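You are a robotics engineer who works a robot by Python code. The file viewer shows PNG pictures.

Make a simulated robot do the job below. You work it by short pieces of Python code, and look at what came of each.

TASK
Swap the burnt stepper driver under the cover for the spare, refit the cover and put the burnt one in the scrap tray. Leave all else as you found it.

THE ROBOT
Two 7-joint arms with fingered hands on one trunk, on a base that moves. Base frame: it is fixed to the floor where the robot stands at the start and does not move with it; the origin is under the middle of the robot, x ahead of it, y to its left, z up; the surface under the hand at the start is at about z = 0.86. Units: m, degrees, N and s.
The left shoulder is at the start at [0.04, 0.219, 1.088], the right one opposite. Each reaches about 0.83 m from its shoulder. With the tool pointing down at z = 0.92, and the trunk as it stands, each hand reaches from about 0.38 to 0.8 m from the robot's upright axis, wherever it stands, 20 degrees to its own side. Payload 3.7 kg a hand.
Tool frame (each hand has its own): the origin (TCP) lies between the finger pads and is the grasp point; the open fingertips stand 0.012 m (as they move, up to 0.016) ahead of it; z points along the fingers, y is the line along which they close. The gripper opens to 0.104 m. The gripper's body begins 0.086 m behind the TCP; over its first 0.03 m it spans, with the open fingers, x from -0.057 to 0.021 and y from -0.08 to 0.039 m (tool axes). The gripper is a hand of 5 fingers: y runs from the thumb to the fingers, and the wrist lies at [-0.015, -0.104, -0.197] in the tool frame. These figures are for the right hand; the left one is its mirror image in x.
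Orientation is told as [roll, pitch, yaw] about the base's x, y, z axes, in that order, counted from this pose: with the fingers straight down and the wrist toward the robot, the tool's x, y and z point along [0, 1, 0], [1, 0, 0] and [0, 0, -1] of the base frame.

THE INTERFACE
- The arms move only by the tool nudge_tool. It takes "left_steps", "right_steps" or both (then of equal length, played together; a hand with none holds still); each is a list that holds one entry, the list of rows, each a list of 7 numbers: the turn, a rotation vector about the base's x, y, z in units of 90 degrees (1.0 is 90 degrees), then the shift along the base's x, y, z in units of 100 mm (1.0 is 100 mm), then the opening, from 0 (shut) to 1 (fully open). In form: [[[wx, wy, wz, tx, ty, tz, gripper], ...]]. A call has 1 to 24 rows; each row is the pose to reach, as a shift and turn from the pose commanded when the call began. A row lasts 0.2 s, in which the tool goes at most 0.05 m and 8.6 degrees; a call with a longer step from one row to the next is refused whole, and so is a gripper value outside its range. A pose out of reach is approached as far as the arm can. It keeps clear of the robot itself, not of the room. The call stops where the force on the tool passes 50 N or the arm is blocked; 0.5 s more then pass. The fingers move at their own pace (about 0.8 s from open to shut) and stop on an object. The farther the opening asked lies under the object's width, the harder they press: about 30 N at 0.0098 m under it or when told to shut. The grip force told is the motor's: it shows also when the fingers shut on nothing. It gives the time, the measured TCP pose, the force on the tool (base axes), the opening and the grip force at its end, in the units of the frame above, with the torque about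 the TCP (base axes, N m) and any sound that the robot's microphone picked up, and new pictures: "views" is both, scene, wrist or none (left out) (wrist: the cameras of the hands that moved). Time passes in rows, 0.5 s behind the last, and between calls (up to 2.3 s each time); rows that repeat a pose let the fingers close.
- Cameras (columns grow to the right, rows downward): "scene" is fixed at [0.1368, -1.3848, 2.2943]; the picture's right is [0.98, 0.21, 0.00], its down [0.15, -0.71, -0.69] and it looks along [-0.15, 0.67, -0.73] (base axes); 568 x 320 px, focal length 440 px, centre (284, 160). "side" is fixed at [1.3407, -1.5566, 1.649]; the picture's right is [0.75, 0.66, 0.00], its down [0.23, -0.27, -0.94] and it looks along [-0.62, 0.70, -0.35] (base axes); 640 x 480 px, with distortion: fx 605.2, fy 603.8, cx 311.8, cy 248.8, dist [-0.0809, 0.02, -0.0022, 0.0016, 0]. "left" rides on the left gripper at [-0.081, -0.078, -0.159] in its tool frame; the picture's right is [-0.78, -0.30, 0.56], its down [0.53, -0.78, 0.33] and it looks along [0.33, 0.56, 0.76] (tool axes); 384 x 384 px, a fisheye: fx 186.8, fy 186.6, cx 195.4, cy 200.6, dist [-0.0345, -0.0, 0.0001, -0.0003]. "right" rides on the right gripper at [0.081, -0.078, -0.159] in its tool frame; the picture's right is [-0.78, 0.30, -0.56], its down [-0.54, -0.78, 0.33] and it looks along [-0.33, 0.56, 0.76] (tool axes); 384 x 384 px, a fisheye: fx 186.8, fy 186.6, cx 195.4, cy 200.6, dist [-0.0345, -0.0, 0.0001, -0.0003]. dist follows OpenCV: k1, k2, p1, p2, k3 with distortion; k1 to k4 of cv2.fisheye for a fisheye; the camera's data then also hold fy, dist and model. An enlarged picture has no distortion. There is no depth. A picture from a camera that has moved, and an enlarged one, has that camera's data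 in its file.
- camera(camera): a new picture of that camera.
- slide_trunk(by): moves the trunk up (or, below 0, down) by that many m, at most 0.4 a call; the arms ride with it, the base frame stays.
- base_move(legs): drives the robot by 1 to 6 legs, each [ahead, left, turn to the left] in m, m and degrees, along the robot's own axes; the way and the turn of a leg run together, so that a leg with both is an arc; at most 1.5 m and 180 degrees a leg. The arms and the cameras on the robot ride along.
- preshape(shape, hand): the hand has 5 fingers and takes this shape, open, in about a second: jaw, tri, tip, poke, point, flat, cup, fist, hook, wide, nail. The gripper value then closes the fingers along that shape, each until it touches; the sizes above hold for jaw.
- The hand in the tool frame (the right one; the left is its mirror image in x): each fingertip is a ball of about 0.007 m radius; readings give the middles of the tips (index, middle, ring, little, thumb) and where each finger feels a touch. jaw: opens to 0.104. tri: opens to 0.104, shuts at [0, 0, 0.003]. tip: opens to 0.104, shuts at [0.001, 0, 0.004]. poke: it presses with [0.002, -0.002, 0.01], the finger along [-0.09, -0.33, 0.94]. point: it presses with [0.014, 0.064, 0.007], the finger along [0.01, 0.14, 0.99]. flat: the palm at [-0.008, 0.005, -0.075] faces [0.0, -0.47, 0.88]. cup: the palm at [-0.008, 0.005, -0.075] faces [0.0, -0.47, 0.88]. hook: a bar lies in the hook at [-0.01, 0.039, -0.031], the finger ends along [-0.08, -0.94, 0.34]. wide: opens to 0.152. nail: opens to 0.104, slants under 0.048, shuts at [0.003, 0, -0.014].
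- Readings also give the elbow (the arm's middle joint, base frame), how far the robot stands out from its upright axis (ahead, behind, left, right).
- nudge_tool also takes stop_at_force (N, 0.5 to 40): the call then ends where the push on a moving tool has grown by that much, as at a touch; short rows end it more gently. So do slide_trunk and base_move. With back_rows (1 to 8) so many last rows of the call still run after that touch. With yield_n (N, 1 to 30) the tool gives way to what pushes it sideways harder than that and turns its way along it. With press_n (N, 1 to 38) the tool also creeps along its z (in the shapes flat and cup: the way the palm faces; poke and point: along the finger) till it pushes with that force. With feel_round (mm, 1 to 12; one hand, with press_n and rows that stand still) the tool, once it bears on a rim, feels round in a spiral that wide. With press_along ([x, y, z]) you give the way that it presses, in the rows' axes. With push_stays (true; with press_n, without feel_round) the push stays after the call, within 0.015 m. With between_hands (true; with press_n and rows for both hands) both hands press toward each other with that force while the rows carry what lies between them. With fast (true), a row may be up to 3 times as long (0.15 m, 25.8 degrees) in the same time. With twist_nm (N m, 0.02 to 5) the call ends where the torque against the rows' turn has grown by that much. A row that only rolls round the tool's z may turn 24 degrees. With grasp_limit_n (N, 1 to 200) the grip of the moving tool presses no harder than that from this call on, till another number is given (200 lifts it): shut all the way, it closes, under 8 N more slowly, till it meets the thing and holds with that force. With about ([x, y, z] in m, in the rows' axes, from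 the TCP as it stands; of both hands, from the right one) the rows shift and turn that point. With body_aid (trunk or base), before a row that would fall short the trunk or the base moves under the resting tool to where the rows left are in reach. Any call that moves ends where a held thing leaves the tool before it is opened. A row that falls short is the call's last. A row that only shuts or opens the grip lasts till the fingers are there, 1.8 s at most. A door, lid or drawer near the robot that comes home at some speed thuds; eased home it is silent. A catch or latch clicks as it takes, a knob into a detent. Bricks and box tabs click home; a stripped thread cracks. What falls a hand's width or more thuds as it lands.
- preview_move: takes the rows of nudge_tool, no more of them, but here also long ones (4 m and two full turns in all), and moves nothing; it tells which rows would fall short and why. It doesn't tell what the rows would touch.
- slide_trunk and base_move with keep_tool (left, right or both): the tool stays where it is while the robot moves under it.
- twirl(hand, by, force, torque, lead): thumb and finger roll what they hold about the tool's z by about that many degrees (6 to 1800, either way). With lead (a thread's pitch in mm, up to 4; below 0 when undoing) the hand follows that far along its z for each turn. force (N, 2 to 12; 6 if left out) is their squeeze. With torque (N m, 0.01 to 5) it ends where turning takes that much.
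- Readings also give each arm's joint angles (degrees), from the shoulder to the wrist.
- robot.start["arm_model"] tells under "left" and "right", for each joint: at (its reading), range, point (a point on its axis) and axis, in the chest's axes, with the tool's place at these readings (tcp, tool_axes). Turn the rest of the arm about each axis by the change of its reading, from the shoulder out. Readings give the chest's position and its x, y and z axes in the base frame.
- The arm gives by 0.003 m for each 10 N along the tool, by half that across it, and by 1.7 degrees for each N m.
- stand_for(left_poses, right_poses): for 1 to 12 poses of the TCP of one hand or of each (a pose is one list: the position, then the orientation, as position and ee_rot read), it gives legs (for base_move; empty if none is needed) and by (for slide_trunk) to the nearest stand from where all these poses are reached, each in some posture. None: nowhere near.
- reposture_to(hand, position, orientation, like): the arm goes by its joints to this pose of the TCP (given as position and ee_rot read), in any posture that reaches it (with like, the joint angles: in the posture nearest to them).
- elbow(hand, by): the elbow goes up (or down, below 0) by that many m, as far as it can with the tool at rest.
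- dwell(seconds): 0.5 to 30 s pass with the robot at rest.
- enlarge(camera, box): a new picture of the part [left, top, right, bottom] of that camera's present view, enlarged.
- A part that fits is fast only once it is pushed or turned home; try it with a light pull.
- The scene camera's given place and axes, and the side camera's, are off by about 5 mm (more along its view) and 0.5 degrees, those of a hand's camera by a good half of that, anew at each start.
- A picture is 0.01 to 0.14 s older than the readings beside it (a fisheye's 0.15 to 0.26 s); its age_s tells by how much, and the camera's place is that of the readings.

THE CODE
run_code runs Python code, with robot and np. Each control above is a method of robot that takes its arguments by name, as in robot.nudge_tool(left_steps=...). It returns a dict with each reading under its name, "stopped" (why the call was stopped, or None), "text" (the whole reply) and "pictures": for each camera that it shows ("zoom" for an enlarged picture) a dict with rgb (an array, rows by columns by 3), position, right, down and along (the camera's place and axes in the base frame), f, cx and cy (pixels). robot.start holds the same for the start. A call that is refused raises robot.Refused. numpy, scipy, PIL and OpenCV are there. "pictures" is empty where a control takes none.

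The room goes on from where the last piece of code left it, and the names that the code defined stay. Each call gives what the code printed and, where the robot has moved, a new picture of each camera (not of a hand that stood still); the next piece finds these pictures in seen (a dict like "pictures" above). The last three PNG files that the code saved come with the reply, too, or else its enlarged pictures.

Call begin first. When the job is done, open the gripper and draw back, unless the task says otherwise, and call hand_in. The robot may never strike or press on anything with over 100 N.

Request:
begin()

```text
The code runs in /workdir/runs/start0.
clock: 0.0
left_position: [0.5904, 0.0453, 1.0371]
left_ee_rot: [0.1, 0.0, -0.1]
left_contact_force: [-0.5, -0.1, -0.7]
left_torque: [0.03, 0.01, -0.02]
left_opening: 0.1036
left_gripper_force: 0.0
left_shape: jaw
left_fingertips: [[-0.0057, 0.0579, 0.0036], [0.0108, 0.0596, 0.004], [0.0284, 0.0599, -0.0001], [0.044, 0.0569, -0.0185], [-0.0002, -0.0595, 0.0025]]
left_joint angles: [97.2, 17.8, -72.5, 79.7, -119.1, 91.7, -122.9]
left_elbow: [0.3482, 0.297, 1.1339]
right_position: [0.4842, -0.374, 1.0245]
right_ee_rot: [0.1, 0.0, 0.0]
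right_contact_force: [-0.5, -0.2, 0.8]
right_torque: [0.03, 0.0, 0.01]
right_opening: 0.1035
right_gripper_force: 0.0
right_shape: jaw
right_fingertips: [[0.0061, 0.0579, 0.0029], [-0.0117, 0.0591, 0.0035], [-0.028, 0.0593, -0.0006], [-0.044, 0.0571, -0.0188], [-0.0004, -0.0597, 0.0021]]
right_joint angles: [-12.8, 126.0, 13.0, 105.4, 106.3, -45.1, 28.9]
right_elbow: [0.1018, -0.4718, 1.2656]
trunk travel left (down, up): [-0.325, 0.146]
robot x, y, heading: [0.0011, 0.0013, 0.0]
stands out: [0.667, 0.386, 0.37, 0.551]
chest position: [0.0014, -0.0016, 1.0866]
chest axes: [[1.0, 0.0, -0.0019], [0.0, 1.0, 0.0014], [0.0019, -0.0014, 1.0]]
at 0 s; pictures: scene, right, left, side
```

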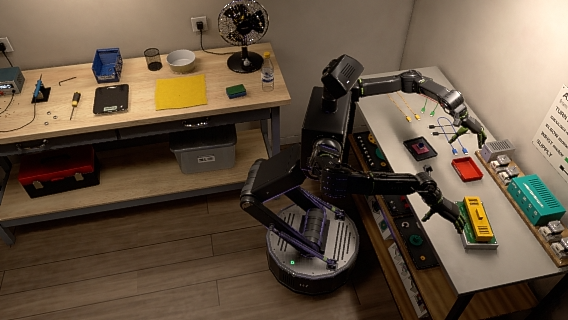

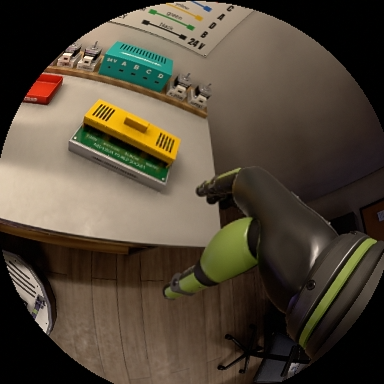

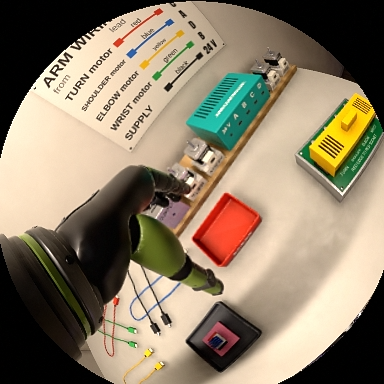

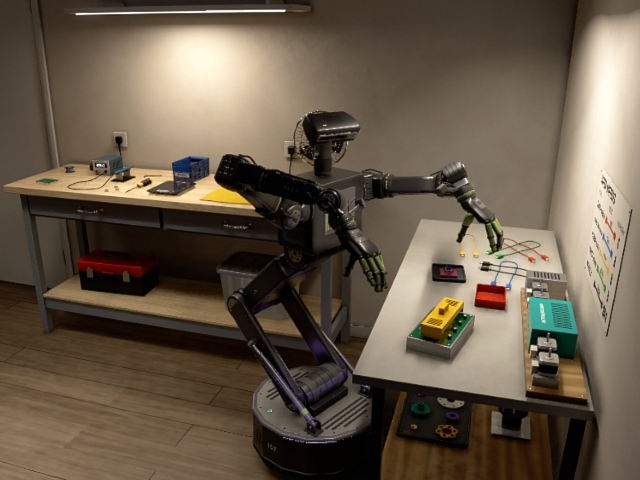

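```python
from PIL import Image
import cv2
print(robot.start.keys())
for k,v in robot.start['pictures'].items():
    print(k,{a:b for a,b in v.items() if a!='rgb'})
print(robot.start['arm_model'])
r=robot.enlarge(camera='side',box=[390,240,530,370]); Image.fromarray(r['pictures']['zoom']['rgb']).save('a.png')
print(r['text'])
r=robot.enlarge(camera='right',box=[55,85,195,200]); Image.fromarray(r['pictures']['zoom']['rgb']).save('b.png')
print(r['text'])
r=robot.enlarge(camera='left',box=[175,290,275,384]); Image.fromarray(r['pictures']['zoom']['rgb']).save('c.png')
print({a:b for a,b in r['pictures']['zoom'].items() if a!='rgb'},r['pictures']['zoom']['rgb'].shape)
```

```text
dict_keys(['stopped', 'text', 'clock', 'left_position', 'left_ee_rot', 'left_contact_force', 'left_torque', 'left_opening', 'left_gripper_force', 'left_shape', 'left_fingertips', 'left_joint angles', 'left_elbow', 'right_position', 'right_ee_rot', 'right_contact_force', 'right_torque', 'right_opening', 'right_gripper_force', 'right_shape', 'right_fingertips', 'right_joint angles', 'right_elbow', 'trunk travel left (down, up)', 'robot x, y, heading', 'stands out', 'chest position', 'chest axes', 'pictures', 'arm_model'])
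scene {'position': array([ 0.1368, -1.3848,  2.2943]), 'right': array([0.9774, 0.2112, 0.    ]), 'down': array([ 0.1534, -0.7098, -0.6875]), 'along': array([-0.1452,  0.672 , -0.7261]), 'f': 439.6, 'cx': 284.0, 'cy': 160.0, 'age_s': 0.077}
right {'position': array([ 0.4064, -0.2927,  1.1839]), 'right': array([ 0.2975, -0.7765,  0.5554]), 'down': array([-0.7766, -0.5352, -0.3323]), 'along': array([ 0.5553, -0.3324, -0.7623]), 'f': 186.8, 'cx': 195.4, 'cy': 200.6, 'fy': 186.6, 'dist': array([-0.0345, -0.    ,  0.0001, -0.0003]), 'model': 'fisheye', 'age_s': 0.185}
left {'position': array([ 0.5126, -0.0371,  1.1967]), 'right': array([-0.2967, -0.7753, -0.5575]), 'down': array([-0.7773,  0.5352, -0.3307]), 'along': array([ 0.5547,  0.3353, -0.7615]), 'f': 186.8, 'cx': 195.4, 'cy': 200.6, 'fy': 186.6, 'dist': array([-0.0345, -0.    ,  0.0001, -0.0003]), 'model': 'fisheye', 'age_s': 0.261}
side {'position': array([ 1.3407, -1.5566,  1.649 ]), 'right': array([0.7517, 0.6595, 0.    ]), 'down': array([ 0.2328, -0.2654, -0.9356]), 'along': array([-0.617 ,  0.7033, -0.3531]), 'f': 605.2, 'cx': 311.8, 'cy': 248.8, 'fy': 603.8, 'dist': array([-0.0809,  0.02  , -0.0022,  0.0016,  0.    ]), 'model': 'radial', 'age_s': 0.078}
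{'left': {'at': [97.22, 17.77, -72.51, 79.71, -119.14, 91.67, -122.89], 'range': [[-66.0, 170.0], [-23.0, 147.0], [-147.0, 147.0], [2.0, 144.0], [-164.0, 164.0], [-115.0, 115.0], [-172.0, 172.0]], 'point': [[0.038, 0.1522, 0.0004], [0.038, 0.2207, 0.0003], [0.1279, 0.2498, 0.0119], [0.3426, 0.2994, 0.0455], [0.3992, 0.2301, 0.0797], [0.4818, 0.0631, 0.1499], [0.5151, 0.0631, 0.1061]], 'axis': [[0.0, -1.0, 0.0014], [-0.1275, 0.0014, 0.9918], [-0.9445, -0.3054, -0.121], [0.2126, -0.2875, -0.9339], [-0.4152, 0.8386, -0.3527], [0.669, 0.5441, 0.5063], [-0.6041, 0.0013, 0.7969]], 'slides': [False, False, False, False, False, False, False], 'tcp': [0.5868, 0.0478, -0.047], 'tool_axes': [[-0.0003, 1.0, -0.0019], [1.0, 0.0003, 0.0029], [0.0029, -0.0019, -1.0]]}, 'right': {'at': [-12.79, 126.03, 12.99, 105.44, 106.33, -45.09, 28.88], 'range': [[-66.0, 170.0], [-23.0, 147.0], [-147.0, 147.0], [2.0, 144.0], [-164.0, 164.0], [-115.0, 115.0], [-172.0, 172.0]], 'point': [[0.038, -0.1491, 0.0009], [0.038, -0.2176, 0.001], [0.0503, -0.2945, 0.0557], [0.0988, -0.4712, 0.1826], [0.1928, -0.454, 0.1759], [0.376, -0.3858, 0.1383], [0.4092, -0.3858, 0.0945]], 'axis': [[0.0, -1.0, 0.0014], [-0.9756, 0.0003, 0.2196], [0.1292, -0.8078, 0.5751], [-0.0462, 0.5744, 0.8173], [0.9204, 0.3425, -0.1886], [0.3856, -0.875, 0.2927], [0.6039, -0.0005, -0.7971]], 'slides': [False, False, False, False, False, False, False], 'tcp': [0.481, -0.3709, -0.0587], 'tool_axes': [[-0.0007, 1.0, -0.0012], [1.0, 0.0007, 0.0026], [0.0026, -0.0012, -1.0]]}}
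3.63 times; it has an f, cx and cy of its own
1.68 times; it has an f, cx and cy of its own
{'position': array([ 0.5126, -0.0371,  1.1967]), 'right': array([-0.2967, -0.7753, -0.5575]), 'down': array([-0.7773,  0.5352, -0.3307]), 'along': array([ 0.5547,  0.3353, -0.7615]), 'f': 165.1, 'cx': 29.9, 'cy': 29.9, 'age_s': 0.261} (384, 384, 3)
at 0 s; pictures: a.png, b.png, c.png
```

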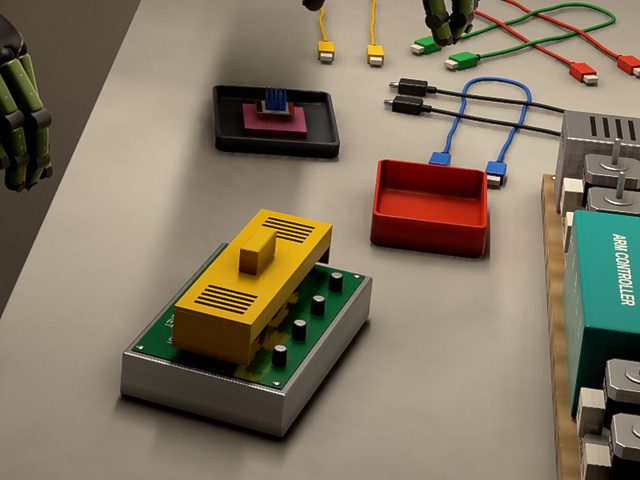

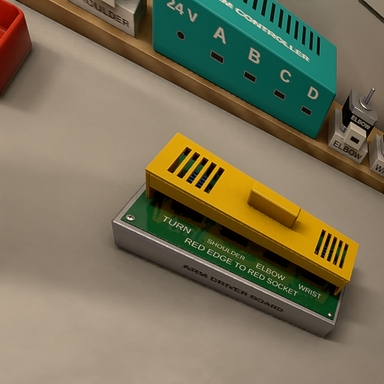

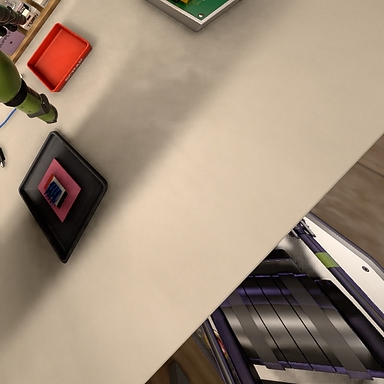

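```python
from scipy.spatial.transform import Rotation as Rot
np.set_printoptions(precision=4,suppress=True)
def ray(p,u,v):
    m=p.get('model')
    if m=='fisheye':
        K=np.array([[p['f'],0,p['cx']],[0,p['fy'],p['cy']],[0,0,1]])
        x=(u-p['cx'])/p['f']; y=(v-p['cy'])/p['fy']
        td=np.hypot(x,y); k=p['dist']; t=td
        for i in range(20):
            t=td/(1+k[0]*t**2+k[1]*t**4+k[2]*t**6+k[3]*t**8)
        d=np.array([np.sin(t)*x/td,np.sin(t)*y/td,np.cos(t)])
    elif m=='radial':
        K=np.array([[p['f'],0,p['cx']],[0,p['fy'],p['cy']],[0,0,1]])
        q=cv2.undistortPoints(np.array([[[u,v]]],float),K,np.array(p['dist']))[0,0]
        d=np.array([q[0],q[1],1])
    else:
        d=np.array([(u-p['cx'])/p['f'],(v-p['cy'])/p.get('fy',p['f']),1])
    w=d[0]*np.array(p['right'])+d[1]*np.array(p['down'])+d[2]*np.array(p['along'])
    return np.array(p['position']),w/np.linalg.norm(w)
def onz(p,u,v,z):
    o,d=ray(p,u,v); return o+d*(z-o[2])/d[2]
def proj(p,X):
    X=np.array(X,float)-p['position']
    c=np.array([X@p['right'],X@p['down'],X@p['along']])
    m=p.get('model')
    if m=='fisheye':
        r=np.hypot(c[0],c[1]); t=np.arctan2(r,c[2]); k=p['dist']
        td=t*(1+k[0]*t**2+k[1]*t**4+k[2]*t**6+k[3]*t**8)
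        return np.array([p['cx']+p['f']*td*c[0]/r,p['cy']+p['fy']*td*c[1]/r])
    x,y=c[0]/c[2],c[1]/c[2]
    if m=='radial':
        k=p['dist']; r2=x*x+y*y; s=1+k[0]*r2+k[1]*r2*r2+k[4]*r2**3
        x,y=x*s+2*k[2]*x*y+k[3]*(r2+2*x*x), y*s+k[2]*(r2+2*y*y)+2*k[3]*x*y
    return np.array([p['cx']+p['f']*x,p['cy']+p.get('fy',p['f'])*y])
def tri(obs):
    A=np.zeros((3,3));b=np.zeros(3);R=[]
    for p,u,v in obs:
        o,d=ray(p,u,v); M=np.eye(3)-np.outer(d,d); A+=M;b+=M@o;R.append((o,M))
    X=np.linalg.solve(A,b)
    return X,[round(float(np.linalg.norm(M@(X-o))),4) for o,M in R]
Z={}
def zoom(cam,box,name,scale=1):
    r=robot.enlarge(camera=cam,box=[int(round(b)) for b in box]); p=r['pictures']['zoom']; Z[name]=p
    im=Image.fromarray(p['rgb'])
    if scale!=1: im=im.resize((int(im.width*scale),int(im.height*scale)),Image.LANCZOS)
    im.save(name+'.png'); print(name,r['text'],p['rgb'].shape)
    return p
zoom('side',[395,285,495,365],'s1',1.5)
zoom('side',[410,240,490,300],'s2',1.5)
zoom('scene',[390,120,510,260],'s3',1.5)
```

```text
s1 5.89 times; it has an f, cx and cy of its own (480, 640, 3)
s2 7.90 times; it has an f, cx and cy of its own (480, 640, 3)
s3 2.29 times; it has an f, cx and cy of its own (320, 568, 3)
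at 0 s; pictures: s1.png, s2.png, s3.png
```

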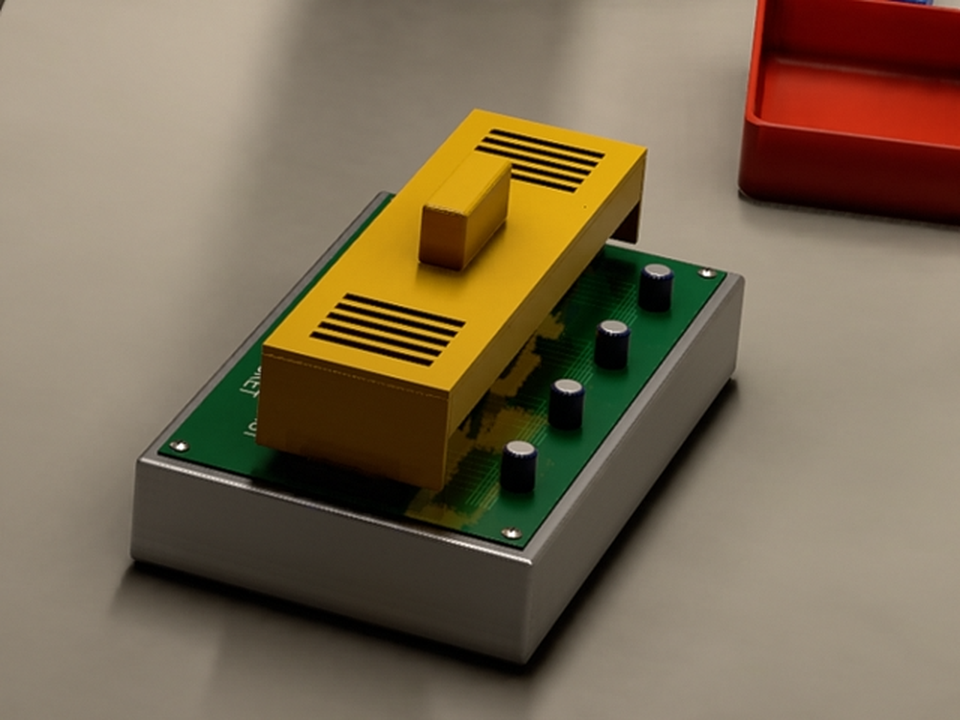

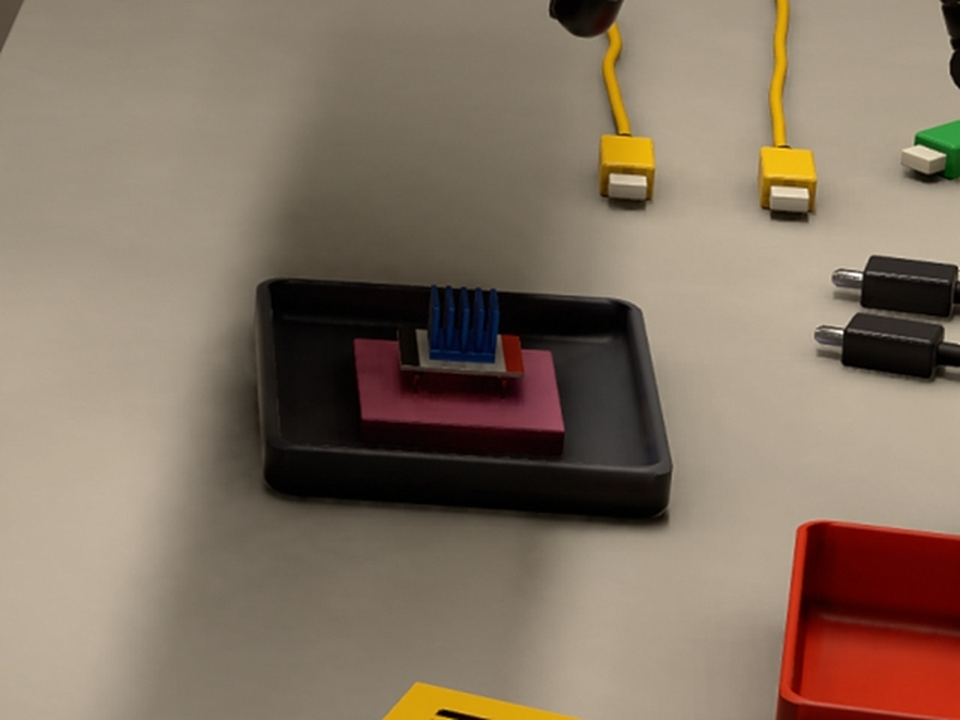

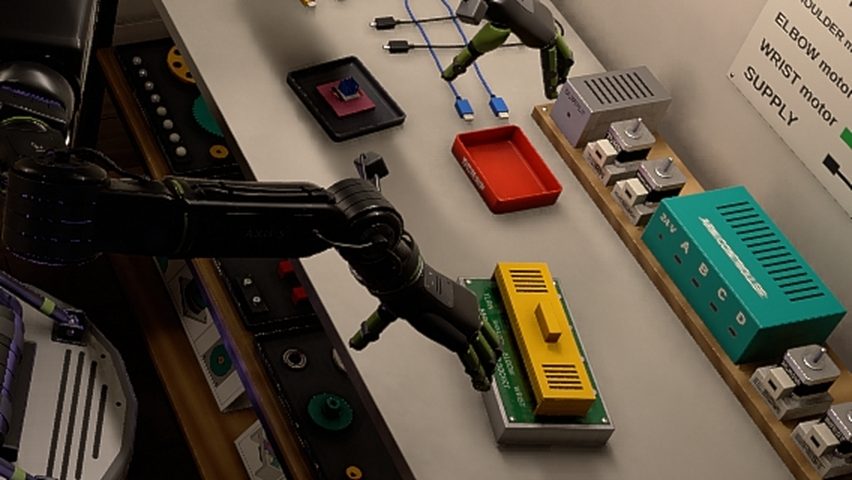

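```python
s1,s2,s3=Z['s1'],Z['s2'],Z['s3']
for n,a,b in [('nl',(263,346),(539,401)),('nr',(449,391),(597,398)),('fr',(646,148),(547,263)),('fl',(476,109),(496,263)),
  ('box nl',(137,460),(500,428)),('box nr',(532,560),(613,428)),('box nr bot',(527,663),(606,445)),('box nl bot',(131,560),(497,444))]:
    print(n,tri([(s1,a[0]/1.5,a[1]/1.5),(s3,b[0]/1.5,b[1]/1.5)]))
print('spare',tri([(s2,464/1.5,305/1.5),(s3,347/1.5,86/1.5)]))
zoom('scene',[455,190,505,255],'s4',2)
zoom('right',[65,95,185,195],'r1',2.5)
zoom('left',[290,85,384,205],'l1',2.5)
```

```text
nl (array([ 0.6423, -0.3421,  0.922 ]), [0.0042, 0.0042])
nr (array([ 0.6997, -0.3319,  0.9262]), [0.0008, 0.0008])
fr (array([ 0.664 , -0.1488,  0.9245]), [0.0009, 0.0009])
fl (array([ 0.6081, -0.1573,  0.9223]), [0.0025, 0.0025])
box nl (array([ 0.6124, -0.3568,  0.8806]), [0.0035, 0.0035])
box nr (array([ 0.7307, -0.3351,  0.884 ]), [0.0019, 0.0019])
box nr bot (array([ 0.7333, -0.337 ,  0.853 ]), [0.0015, 0.0015])
box nl bot (array([ 0.6162, -0.3601,  0.8516]), [0.0015, 0.0015])
spare (array([0.4483, 0.1548, 0.8783]), [0.0036, 0.0036])
s4 4.92 times; it has an f, cx and cy of its own (320, 568, 3)
r1 2.10 times; it has an f, cx and cy of its own (384, 384, 3)
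l1 0.94 times; it has an f, cx and cy of its own (384, 384, 3)
at 0 s; pictures: s4.png, r1.png, l1.png
```

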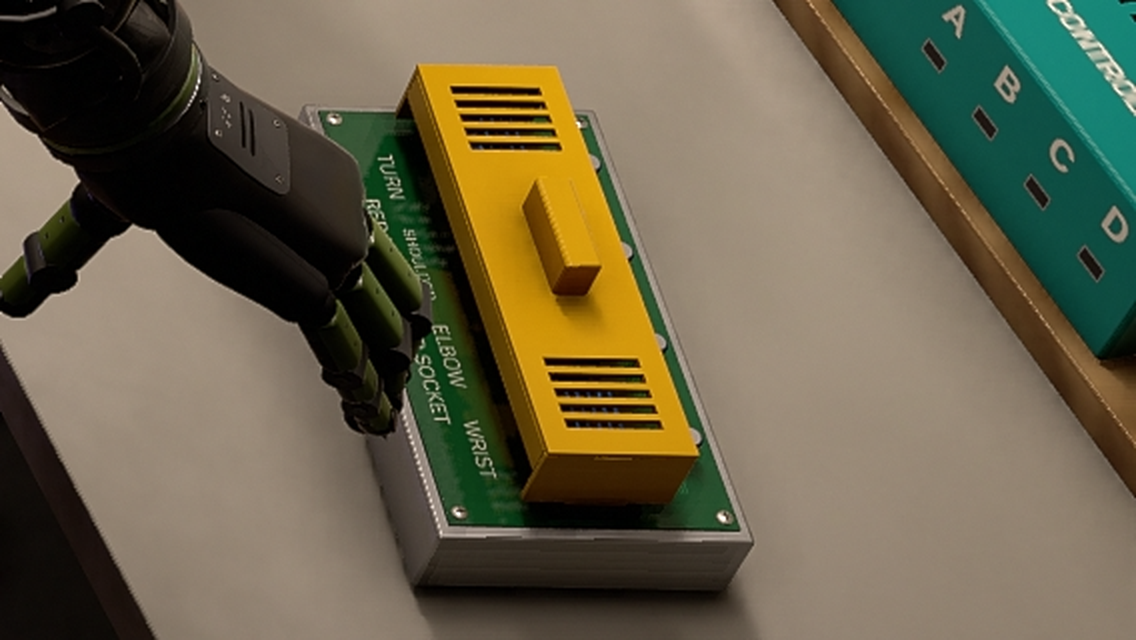

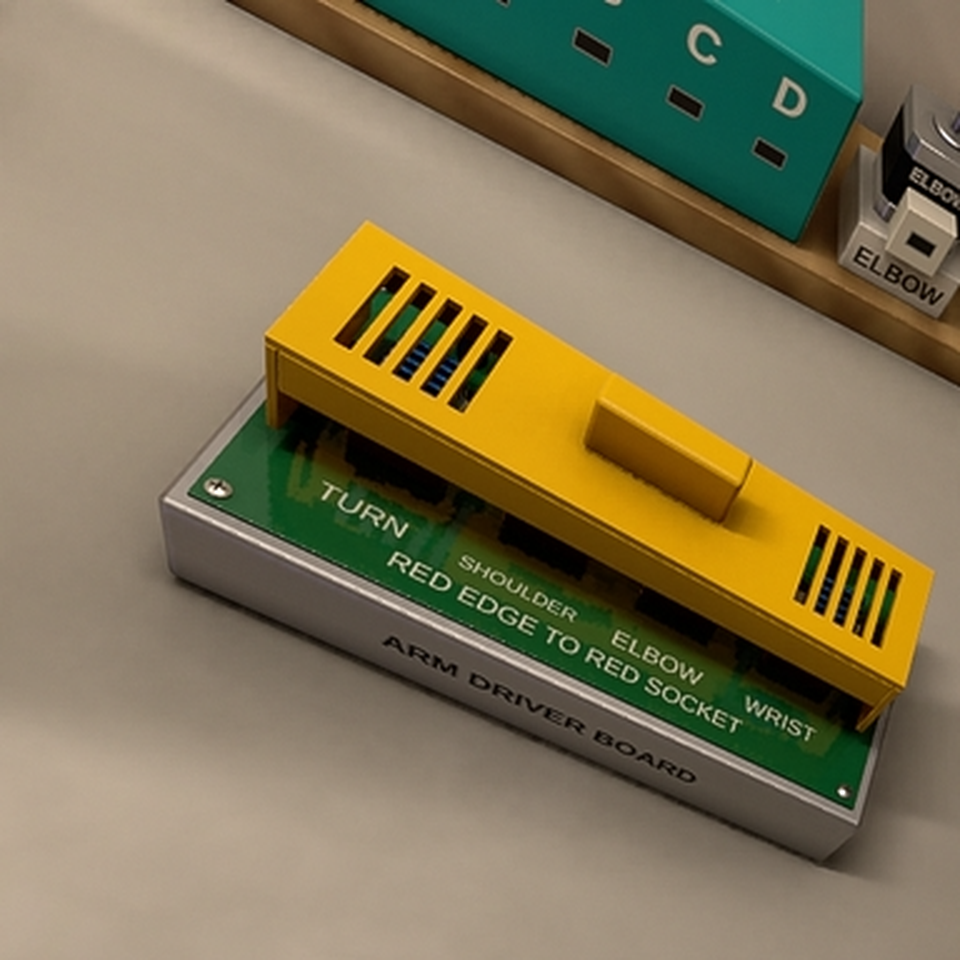

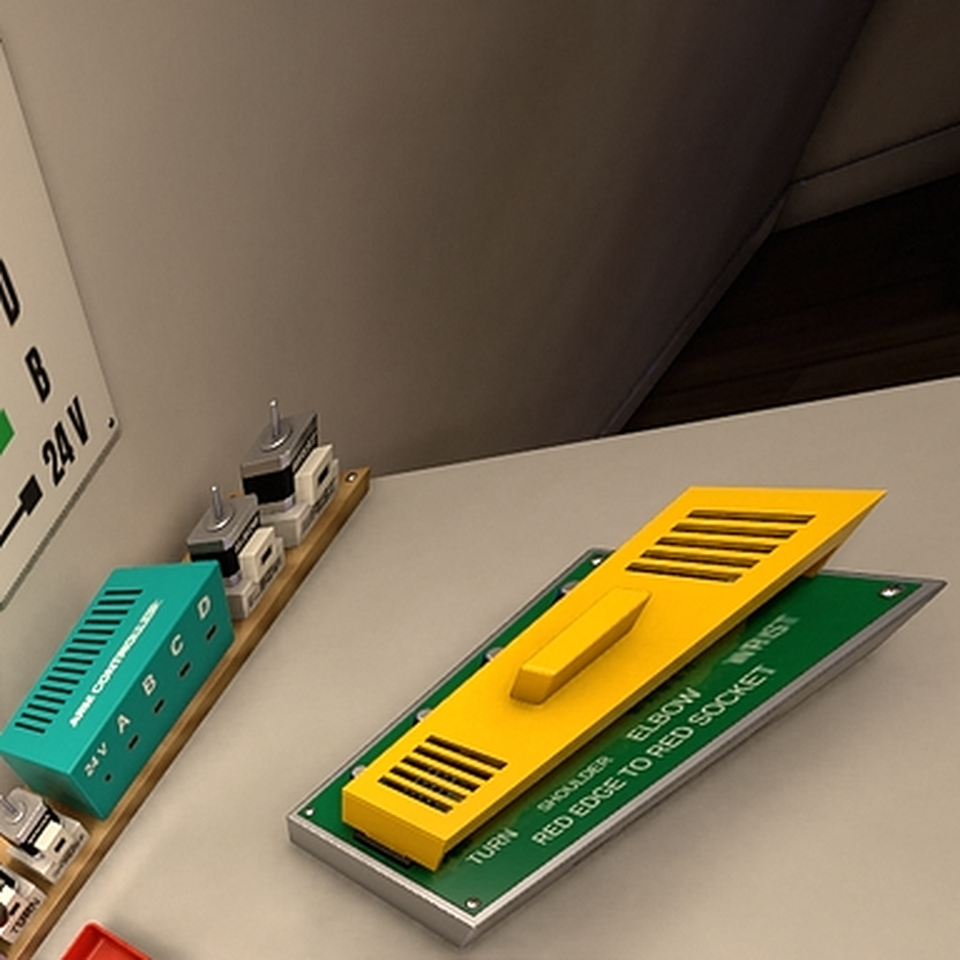

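```python
R0=np.array([[0,1,0],[1,0,0],[0,0,-1]],float).T
def Rof(rpy): return Rot.from_euler('xyz',rpy,degrees=True).as_matrix()@R0
S={'last':robot.start}
OPEN={'left':1.0,'right':1.0}
def upd(r):
    if 'left_position' in r or 'right_position' in r:
        d=dict(S['last']); d.update(r); S['last']=d
    return r
def pose(h):
    L=S['last']; return np.array(L[h+'_position'],float),np.array(L[h+'_ee_rot'],float)
def brief(h,r=None):
    L=S['last']
    print(h,'t',L['clock'],'pos',L[h+'_position'],'rot',L[h+'_ee_rot'],'F',L[h+'_contact_force'],'T',L[h+'_torque'],'op',L[h+'_opening'],'gf',L[h+'_gripper_force'],'stop',L['stopped'])
    if r is not None:
        for k in r:
            if any(w in k for w in ('sound','touch','heard','feel','felt')): print('   ',k,r[k])
def rows_to(dp,rv,g,step=0.03,astep=7,hold=0,g0=None):
    n=int(max(1,np.ceil(np.linalg.norm(dp)/step),np.ceil(np.linalg.norm(rv)/astep)))
    rows=[list(np.array(rv)*i/n/90)+list(np.array(dp)*i/n*10)+[g] for i in range(1,n+1)]
    rows+= [rows[-1]]*hold
    return [[float(x) for x in r] for r in rows]
def delta(h,pos,rpy):
    p,e=pose(h)
    dp=np.zeros(3) if pos is None else np.array(pos,float)-p
    rv=np.zeros(3) if rpy is None else Rot.from_matrix(Rof(rpy)@Rof(e).T).as_rotvec(degrees=True)
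    return dp,rv
def rel(h,dp=(0,0,0),rv=(0,0,0),g=None,step=0.03,astep=7,hold=0,quiet=False,**kw):
    if g is not None: OPEN[h]=g
    rows=rows_to(np.array(dp,float),np.array(rv,float),OPEN[h],step,astep,hold)
    assert len(rows)<=24,len(rows)
    r=upd(robot.nudge_tool(**{h+'_steps':[rows]},**kw))
    if not quiet: brief(h,r)
    return r
def go(h,pos=None,rpy=None,**kw):
    dp,rv=delta(h,pos,rpy); return rel(h,dp,rv,**kw)
def prev(h,pos,rpy):
    dp,rv=delta(h,pos,rpy)
    r=robot.preview_move(**{h+'_steps':[rows_to(dp,rv,OPEN[h],0.04,8)]}); print(r['text']); return r
def zoomat(cam,X,half,name,scale=2.5):
    p=robot.camera(camera=cam)['pictures'][cam]
    u,v=proj(p,X); H,W=p['rgb'].shape[:2]
    hw=half*W/H
    box=[max(0,u-hw),max(0,v-half),min(W,u+hw),min(H,v+half)]
    z=zoom(cam,box,name,scale); z['scale']=scale
    z['tool']={h:pose(h) for h in ('left','right')}
    return z
prev('right',[0.60,-0.25,1.02],[0,0,10])
r=go('right',[0.60,-0.25,1.02],[0,0,10]); print(r['text'])
zoomat('right',[0.655,-0.245,0.9],65,'r2')
```

```text
every row is in reach
right fingertips at the last pose, as now bent (base frame): [[0.656, -0.233, 1.019], [0.659, -0.249, 1.018], [0.662, -0.266, 1.022], [0.663, -0.281, 1.041], [0.541, -0.259, 1.02]]
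right t 2.5 pos [0.5986, -0.2488, 1.0207] rot [0.3, -0.1, 9.7] F [-0.4, 0.3, -0.5] T [0.02, 0.02, 0.01] op 0.1033 gf 0.1 stop None
clock: 2.5
left_position: [0.5902, 0.0451, 1.0371]
left_ee_rot: [0.1, 0.1, -0.1]
left_contact_force: [0.6, -0.4, 0.2]
left_torque: [0.03, -0.01, 0.01]
left_opening: 0.1036
left_gripper_force: 0.0
left_shape: jaw
left_fingertips: [[-0.0057, 0.0579, 0.0036], [0.0108, 0.0596, 0.004], [0.0284, 0.0599, -0.0001], [0.044, 0.0569, -0.0185], [-0.0002, -0.0595, 0.0025]]
left_joint angles: [97.3, 17.7, -72.5, 79.7, -119.1, 91.9, -122.8]
left_elbow: [0.3435, 0.2925, 1.1342]
right_position: [0.5986, -0.2488, 1.0207]
right_ee_rot: [0.3, -0.1, 9.7]
right_contact_force: [-0.4, 0.3, -0.5]
right_torque: [0.02, 0.02, 0.01]
right_opening: 0.1033
right_gripper_force: 0.1
right_shape: jaw
right_fingertips: [[0.0061, 0.0579, 0.0029], [-0.0117, 0.0591, 0.0035], [-0.028, 0.0593, -0.0006], [-0.044, 0.0571, -0.0188], [-0.0004, -0.0597, 0.0021]]
right_joint angles: [-44.3, 142.1, 41.2, 84.7, 111.1, -44.6, 25.7]
right_elbow: [0.2308, -0.4033, 1.2629]
right joints allow a turn about the tool's z of: [50.0, -60.0]
trunk travel left (down, up): [-0.325, 0.146]
robot x, y, heading: [0.0011, 0.0013, 0.0]
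stands out: [0.677, 0.386, 0.37, 0.484]
chest position: [0.0025, -0.0017, 1.0866]
chest axes: [[1.0, 0.0, -0.0025], [0.0, 1.0, 0.0009], [0.0025, -0.0009, 1.0]]
r2 2.49 times; it has an f, cx and cy of its own (384, 384, 3)
at 2 s; pictures: scene, right, side, r2.png
```

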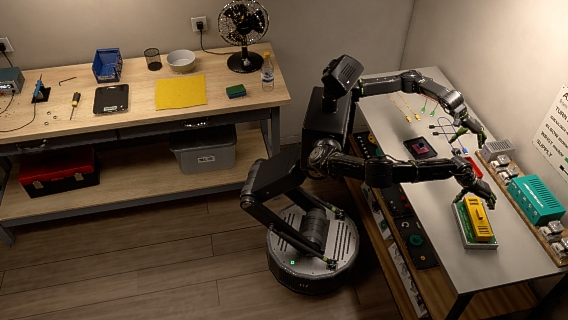

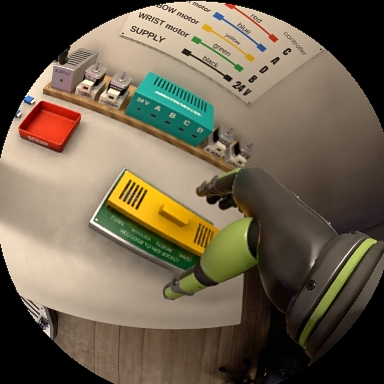

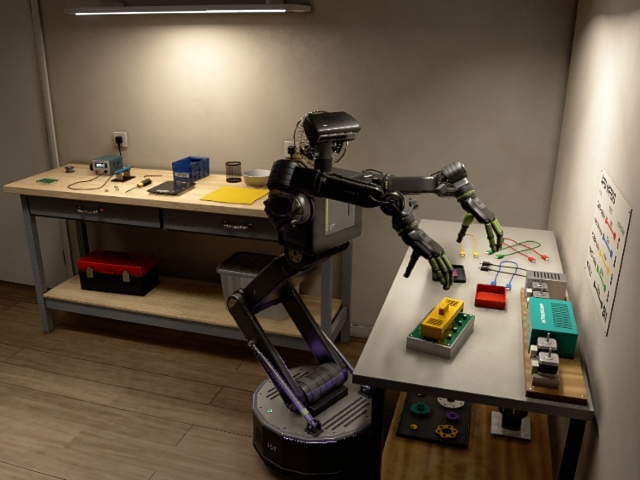

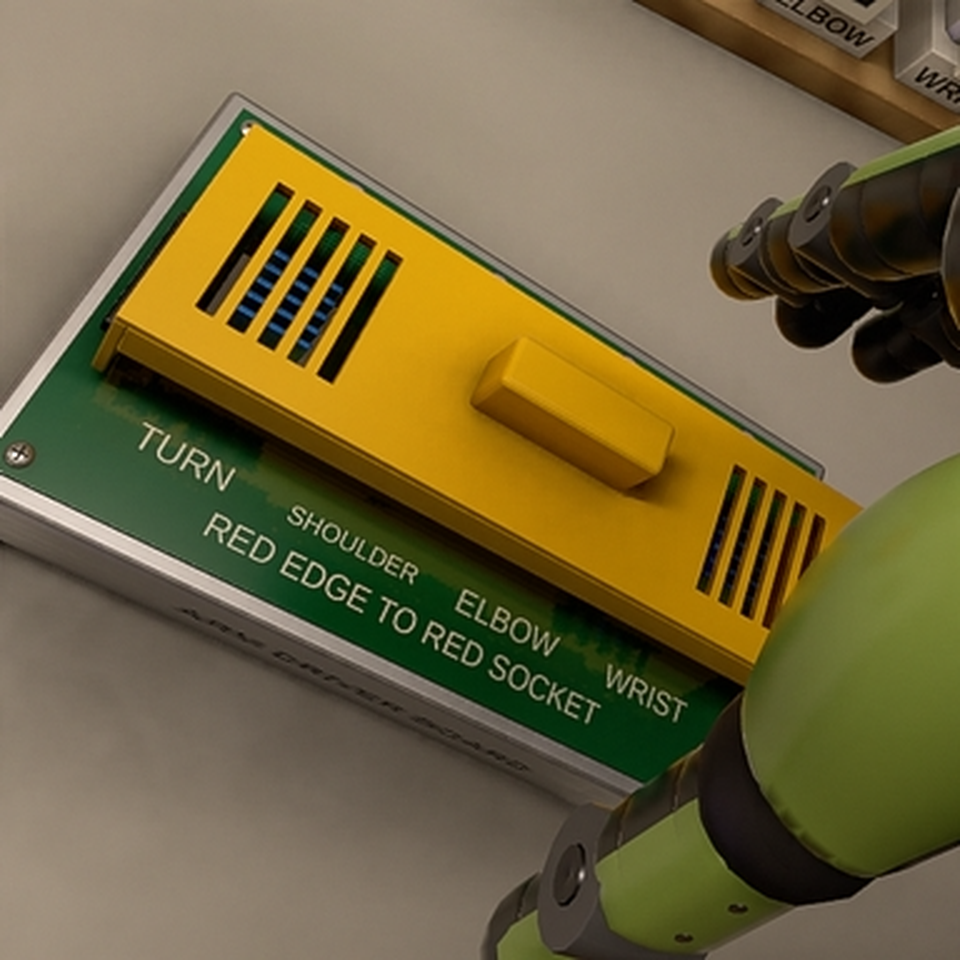

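```python
def rect(p,c,z,yaw=0,w=0.24,h=0.16,res=0.00025):
    # top view; picture right = board -y axis, picture up = board +x axis
    a=np.radians(yaw); ex=np.array([np.cos(a),np.sin(a),0]); ey=np.array([-np.sin(a),np.cos(a),0])
    W,H=int(round(w/res)),int(round(h/res))
    uu,vv=np.meshgrid((np.arange(W)+.5-W/2)*res,(np.arange(H)+.5-H/2)*res)
    X=np.array([c[0],c[1],z])-uu[...,None]*ey-vv[...,None]*ex-p['position']
    x,y,d=X@p['right'],X@p['down'],X@p['along']
    mu=p['cx']+p['f']*x/d-.5; mv=p['cy']+p['f']*y/d-.5
    return cv2.remap(p['rgb'],mu.astype('f4'),mv.astype('f4'),cv2.INTER_CUBIC)
views=['r2']
B=[0.655,-0.245,0.89]
for i,(p,e) in enumerate([([0.60,-0.33,1.02],[0,0,10]),([0.63,-0.33,1.02],[0,0,-25]),([0.60,-0.27,1.02],[0,0,45]),([0.55,-0.29,0.99],[0,-15,20])]):
    go('right',p,e,hold=2); print(S['last']['right_joint angles'])
    zoomat('right',B,60,f'rv{i}'); views.append(f'rv{i}')
ims=[rect(Z[n],B,0.883,10.5,res=0.0004) for n in views+['r1']]
Image.fromarray(np.vstack([np.hstack(ims[i:i+2]) for i in (0,2,4)])).save('a.png')
```

```text
right t 3.7 pos [0.6012, -0.3297, 1.0227] rot [-0.1, 0.0, 10.4] F [0.0, 0.2, 0.9] T [-0.01, 0.04, 0.04] op 0.1033 gf 0.0 stop None
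[-45.9, 134.1, 42.6, 78.4, 114.1, -48.3, 11.0]
rv0 2.45 times; it has an f, cx and cy of its own (384, 384, 3)
right t 5.6 pos [0.6297, -0.3306, 1.0183] rot [-0.4, 0.1, -25.0] F [0.2, 0.0, 0.2] T [0.01, 0.03, 0.0] op 0.1033 gf 0.0 stop None
[-49.4, 144.1, 42.8, 74.5, 95.2, -58.8, 58.2]
rv1 1.83 times; it has an f, cx and cy of its own (384, 384, 3)
right t 8.2 pos [0.6006, -0.2703, 1.0202] rot [0.2, 0.1, 45.0] F [0.5, 0.2, 0.2] T [-0.02, 0.0, 0.01] op 0.1033 gf 0.1 stop None
[-62.1, 134.8, 65.9, 67.7, 126.6, -61.1, -29.8]
rv2 2.76 times; it has an f, cx and cy of its own (384, 384, 3)
right t 10.0 pos [0.55, -0.2912, 0.9916] rot [0.1, -15.0, 19.9] F [0.3, 0.1, 0.3] T [0.01, -0.01, 0.02] op 0.1033 gf 0.0 stop None
[-40.3, 117.5, 39.4, 105.9, 89.8, -30.5, 24.3]
rv3 2.80 times; it has an f, cx and cy of its own (384, 384, 3)
at 10 s; pictures: scene, right, side, rv2.png, rv3.png, a.png
```

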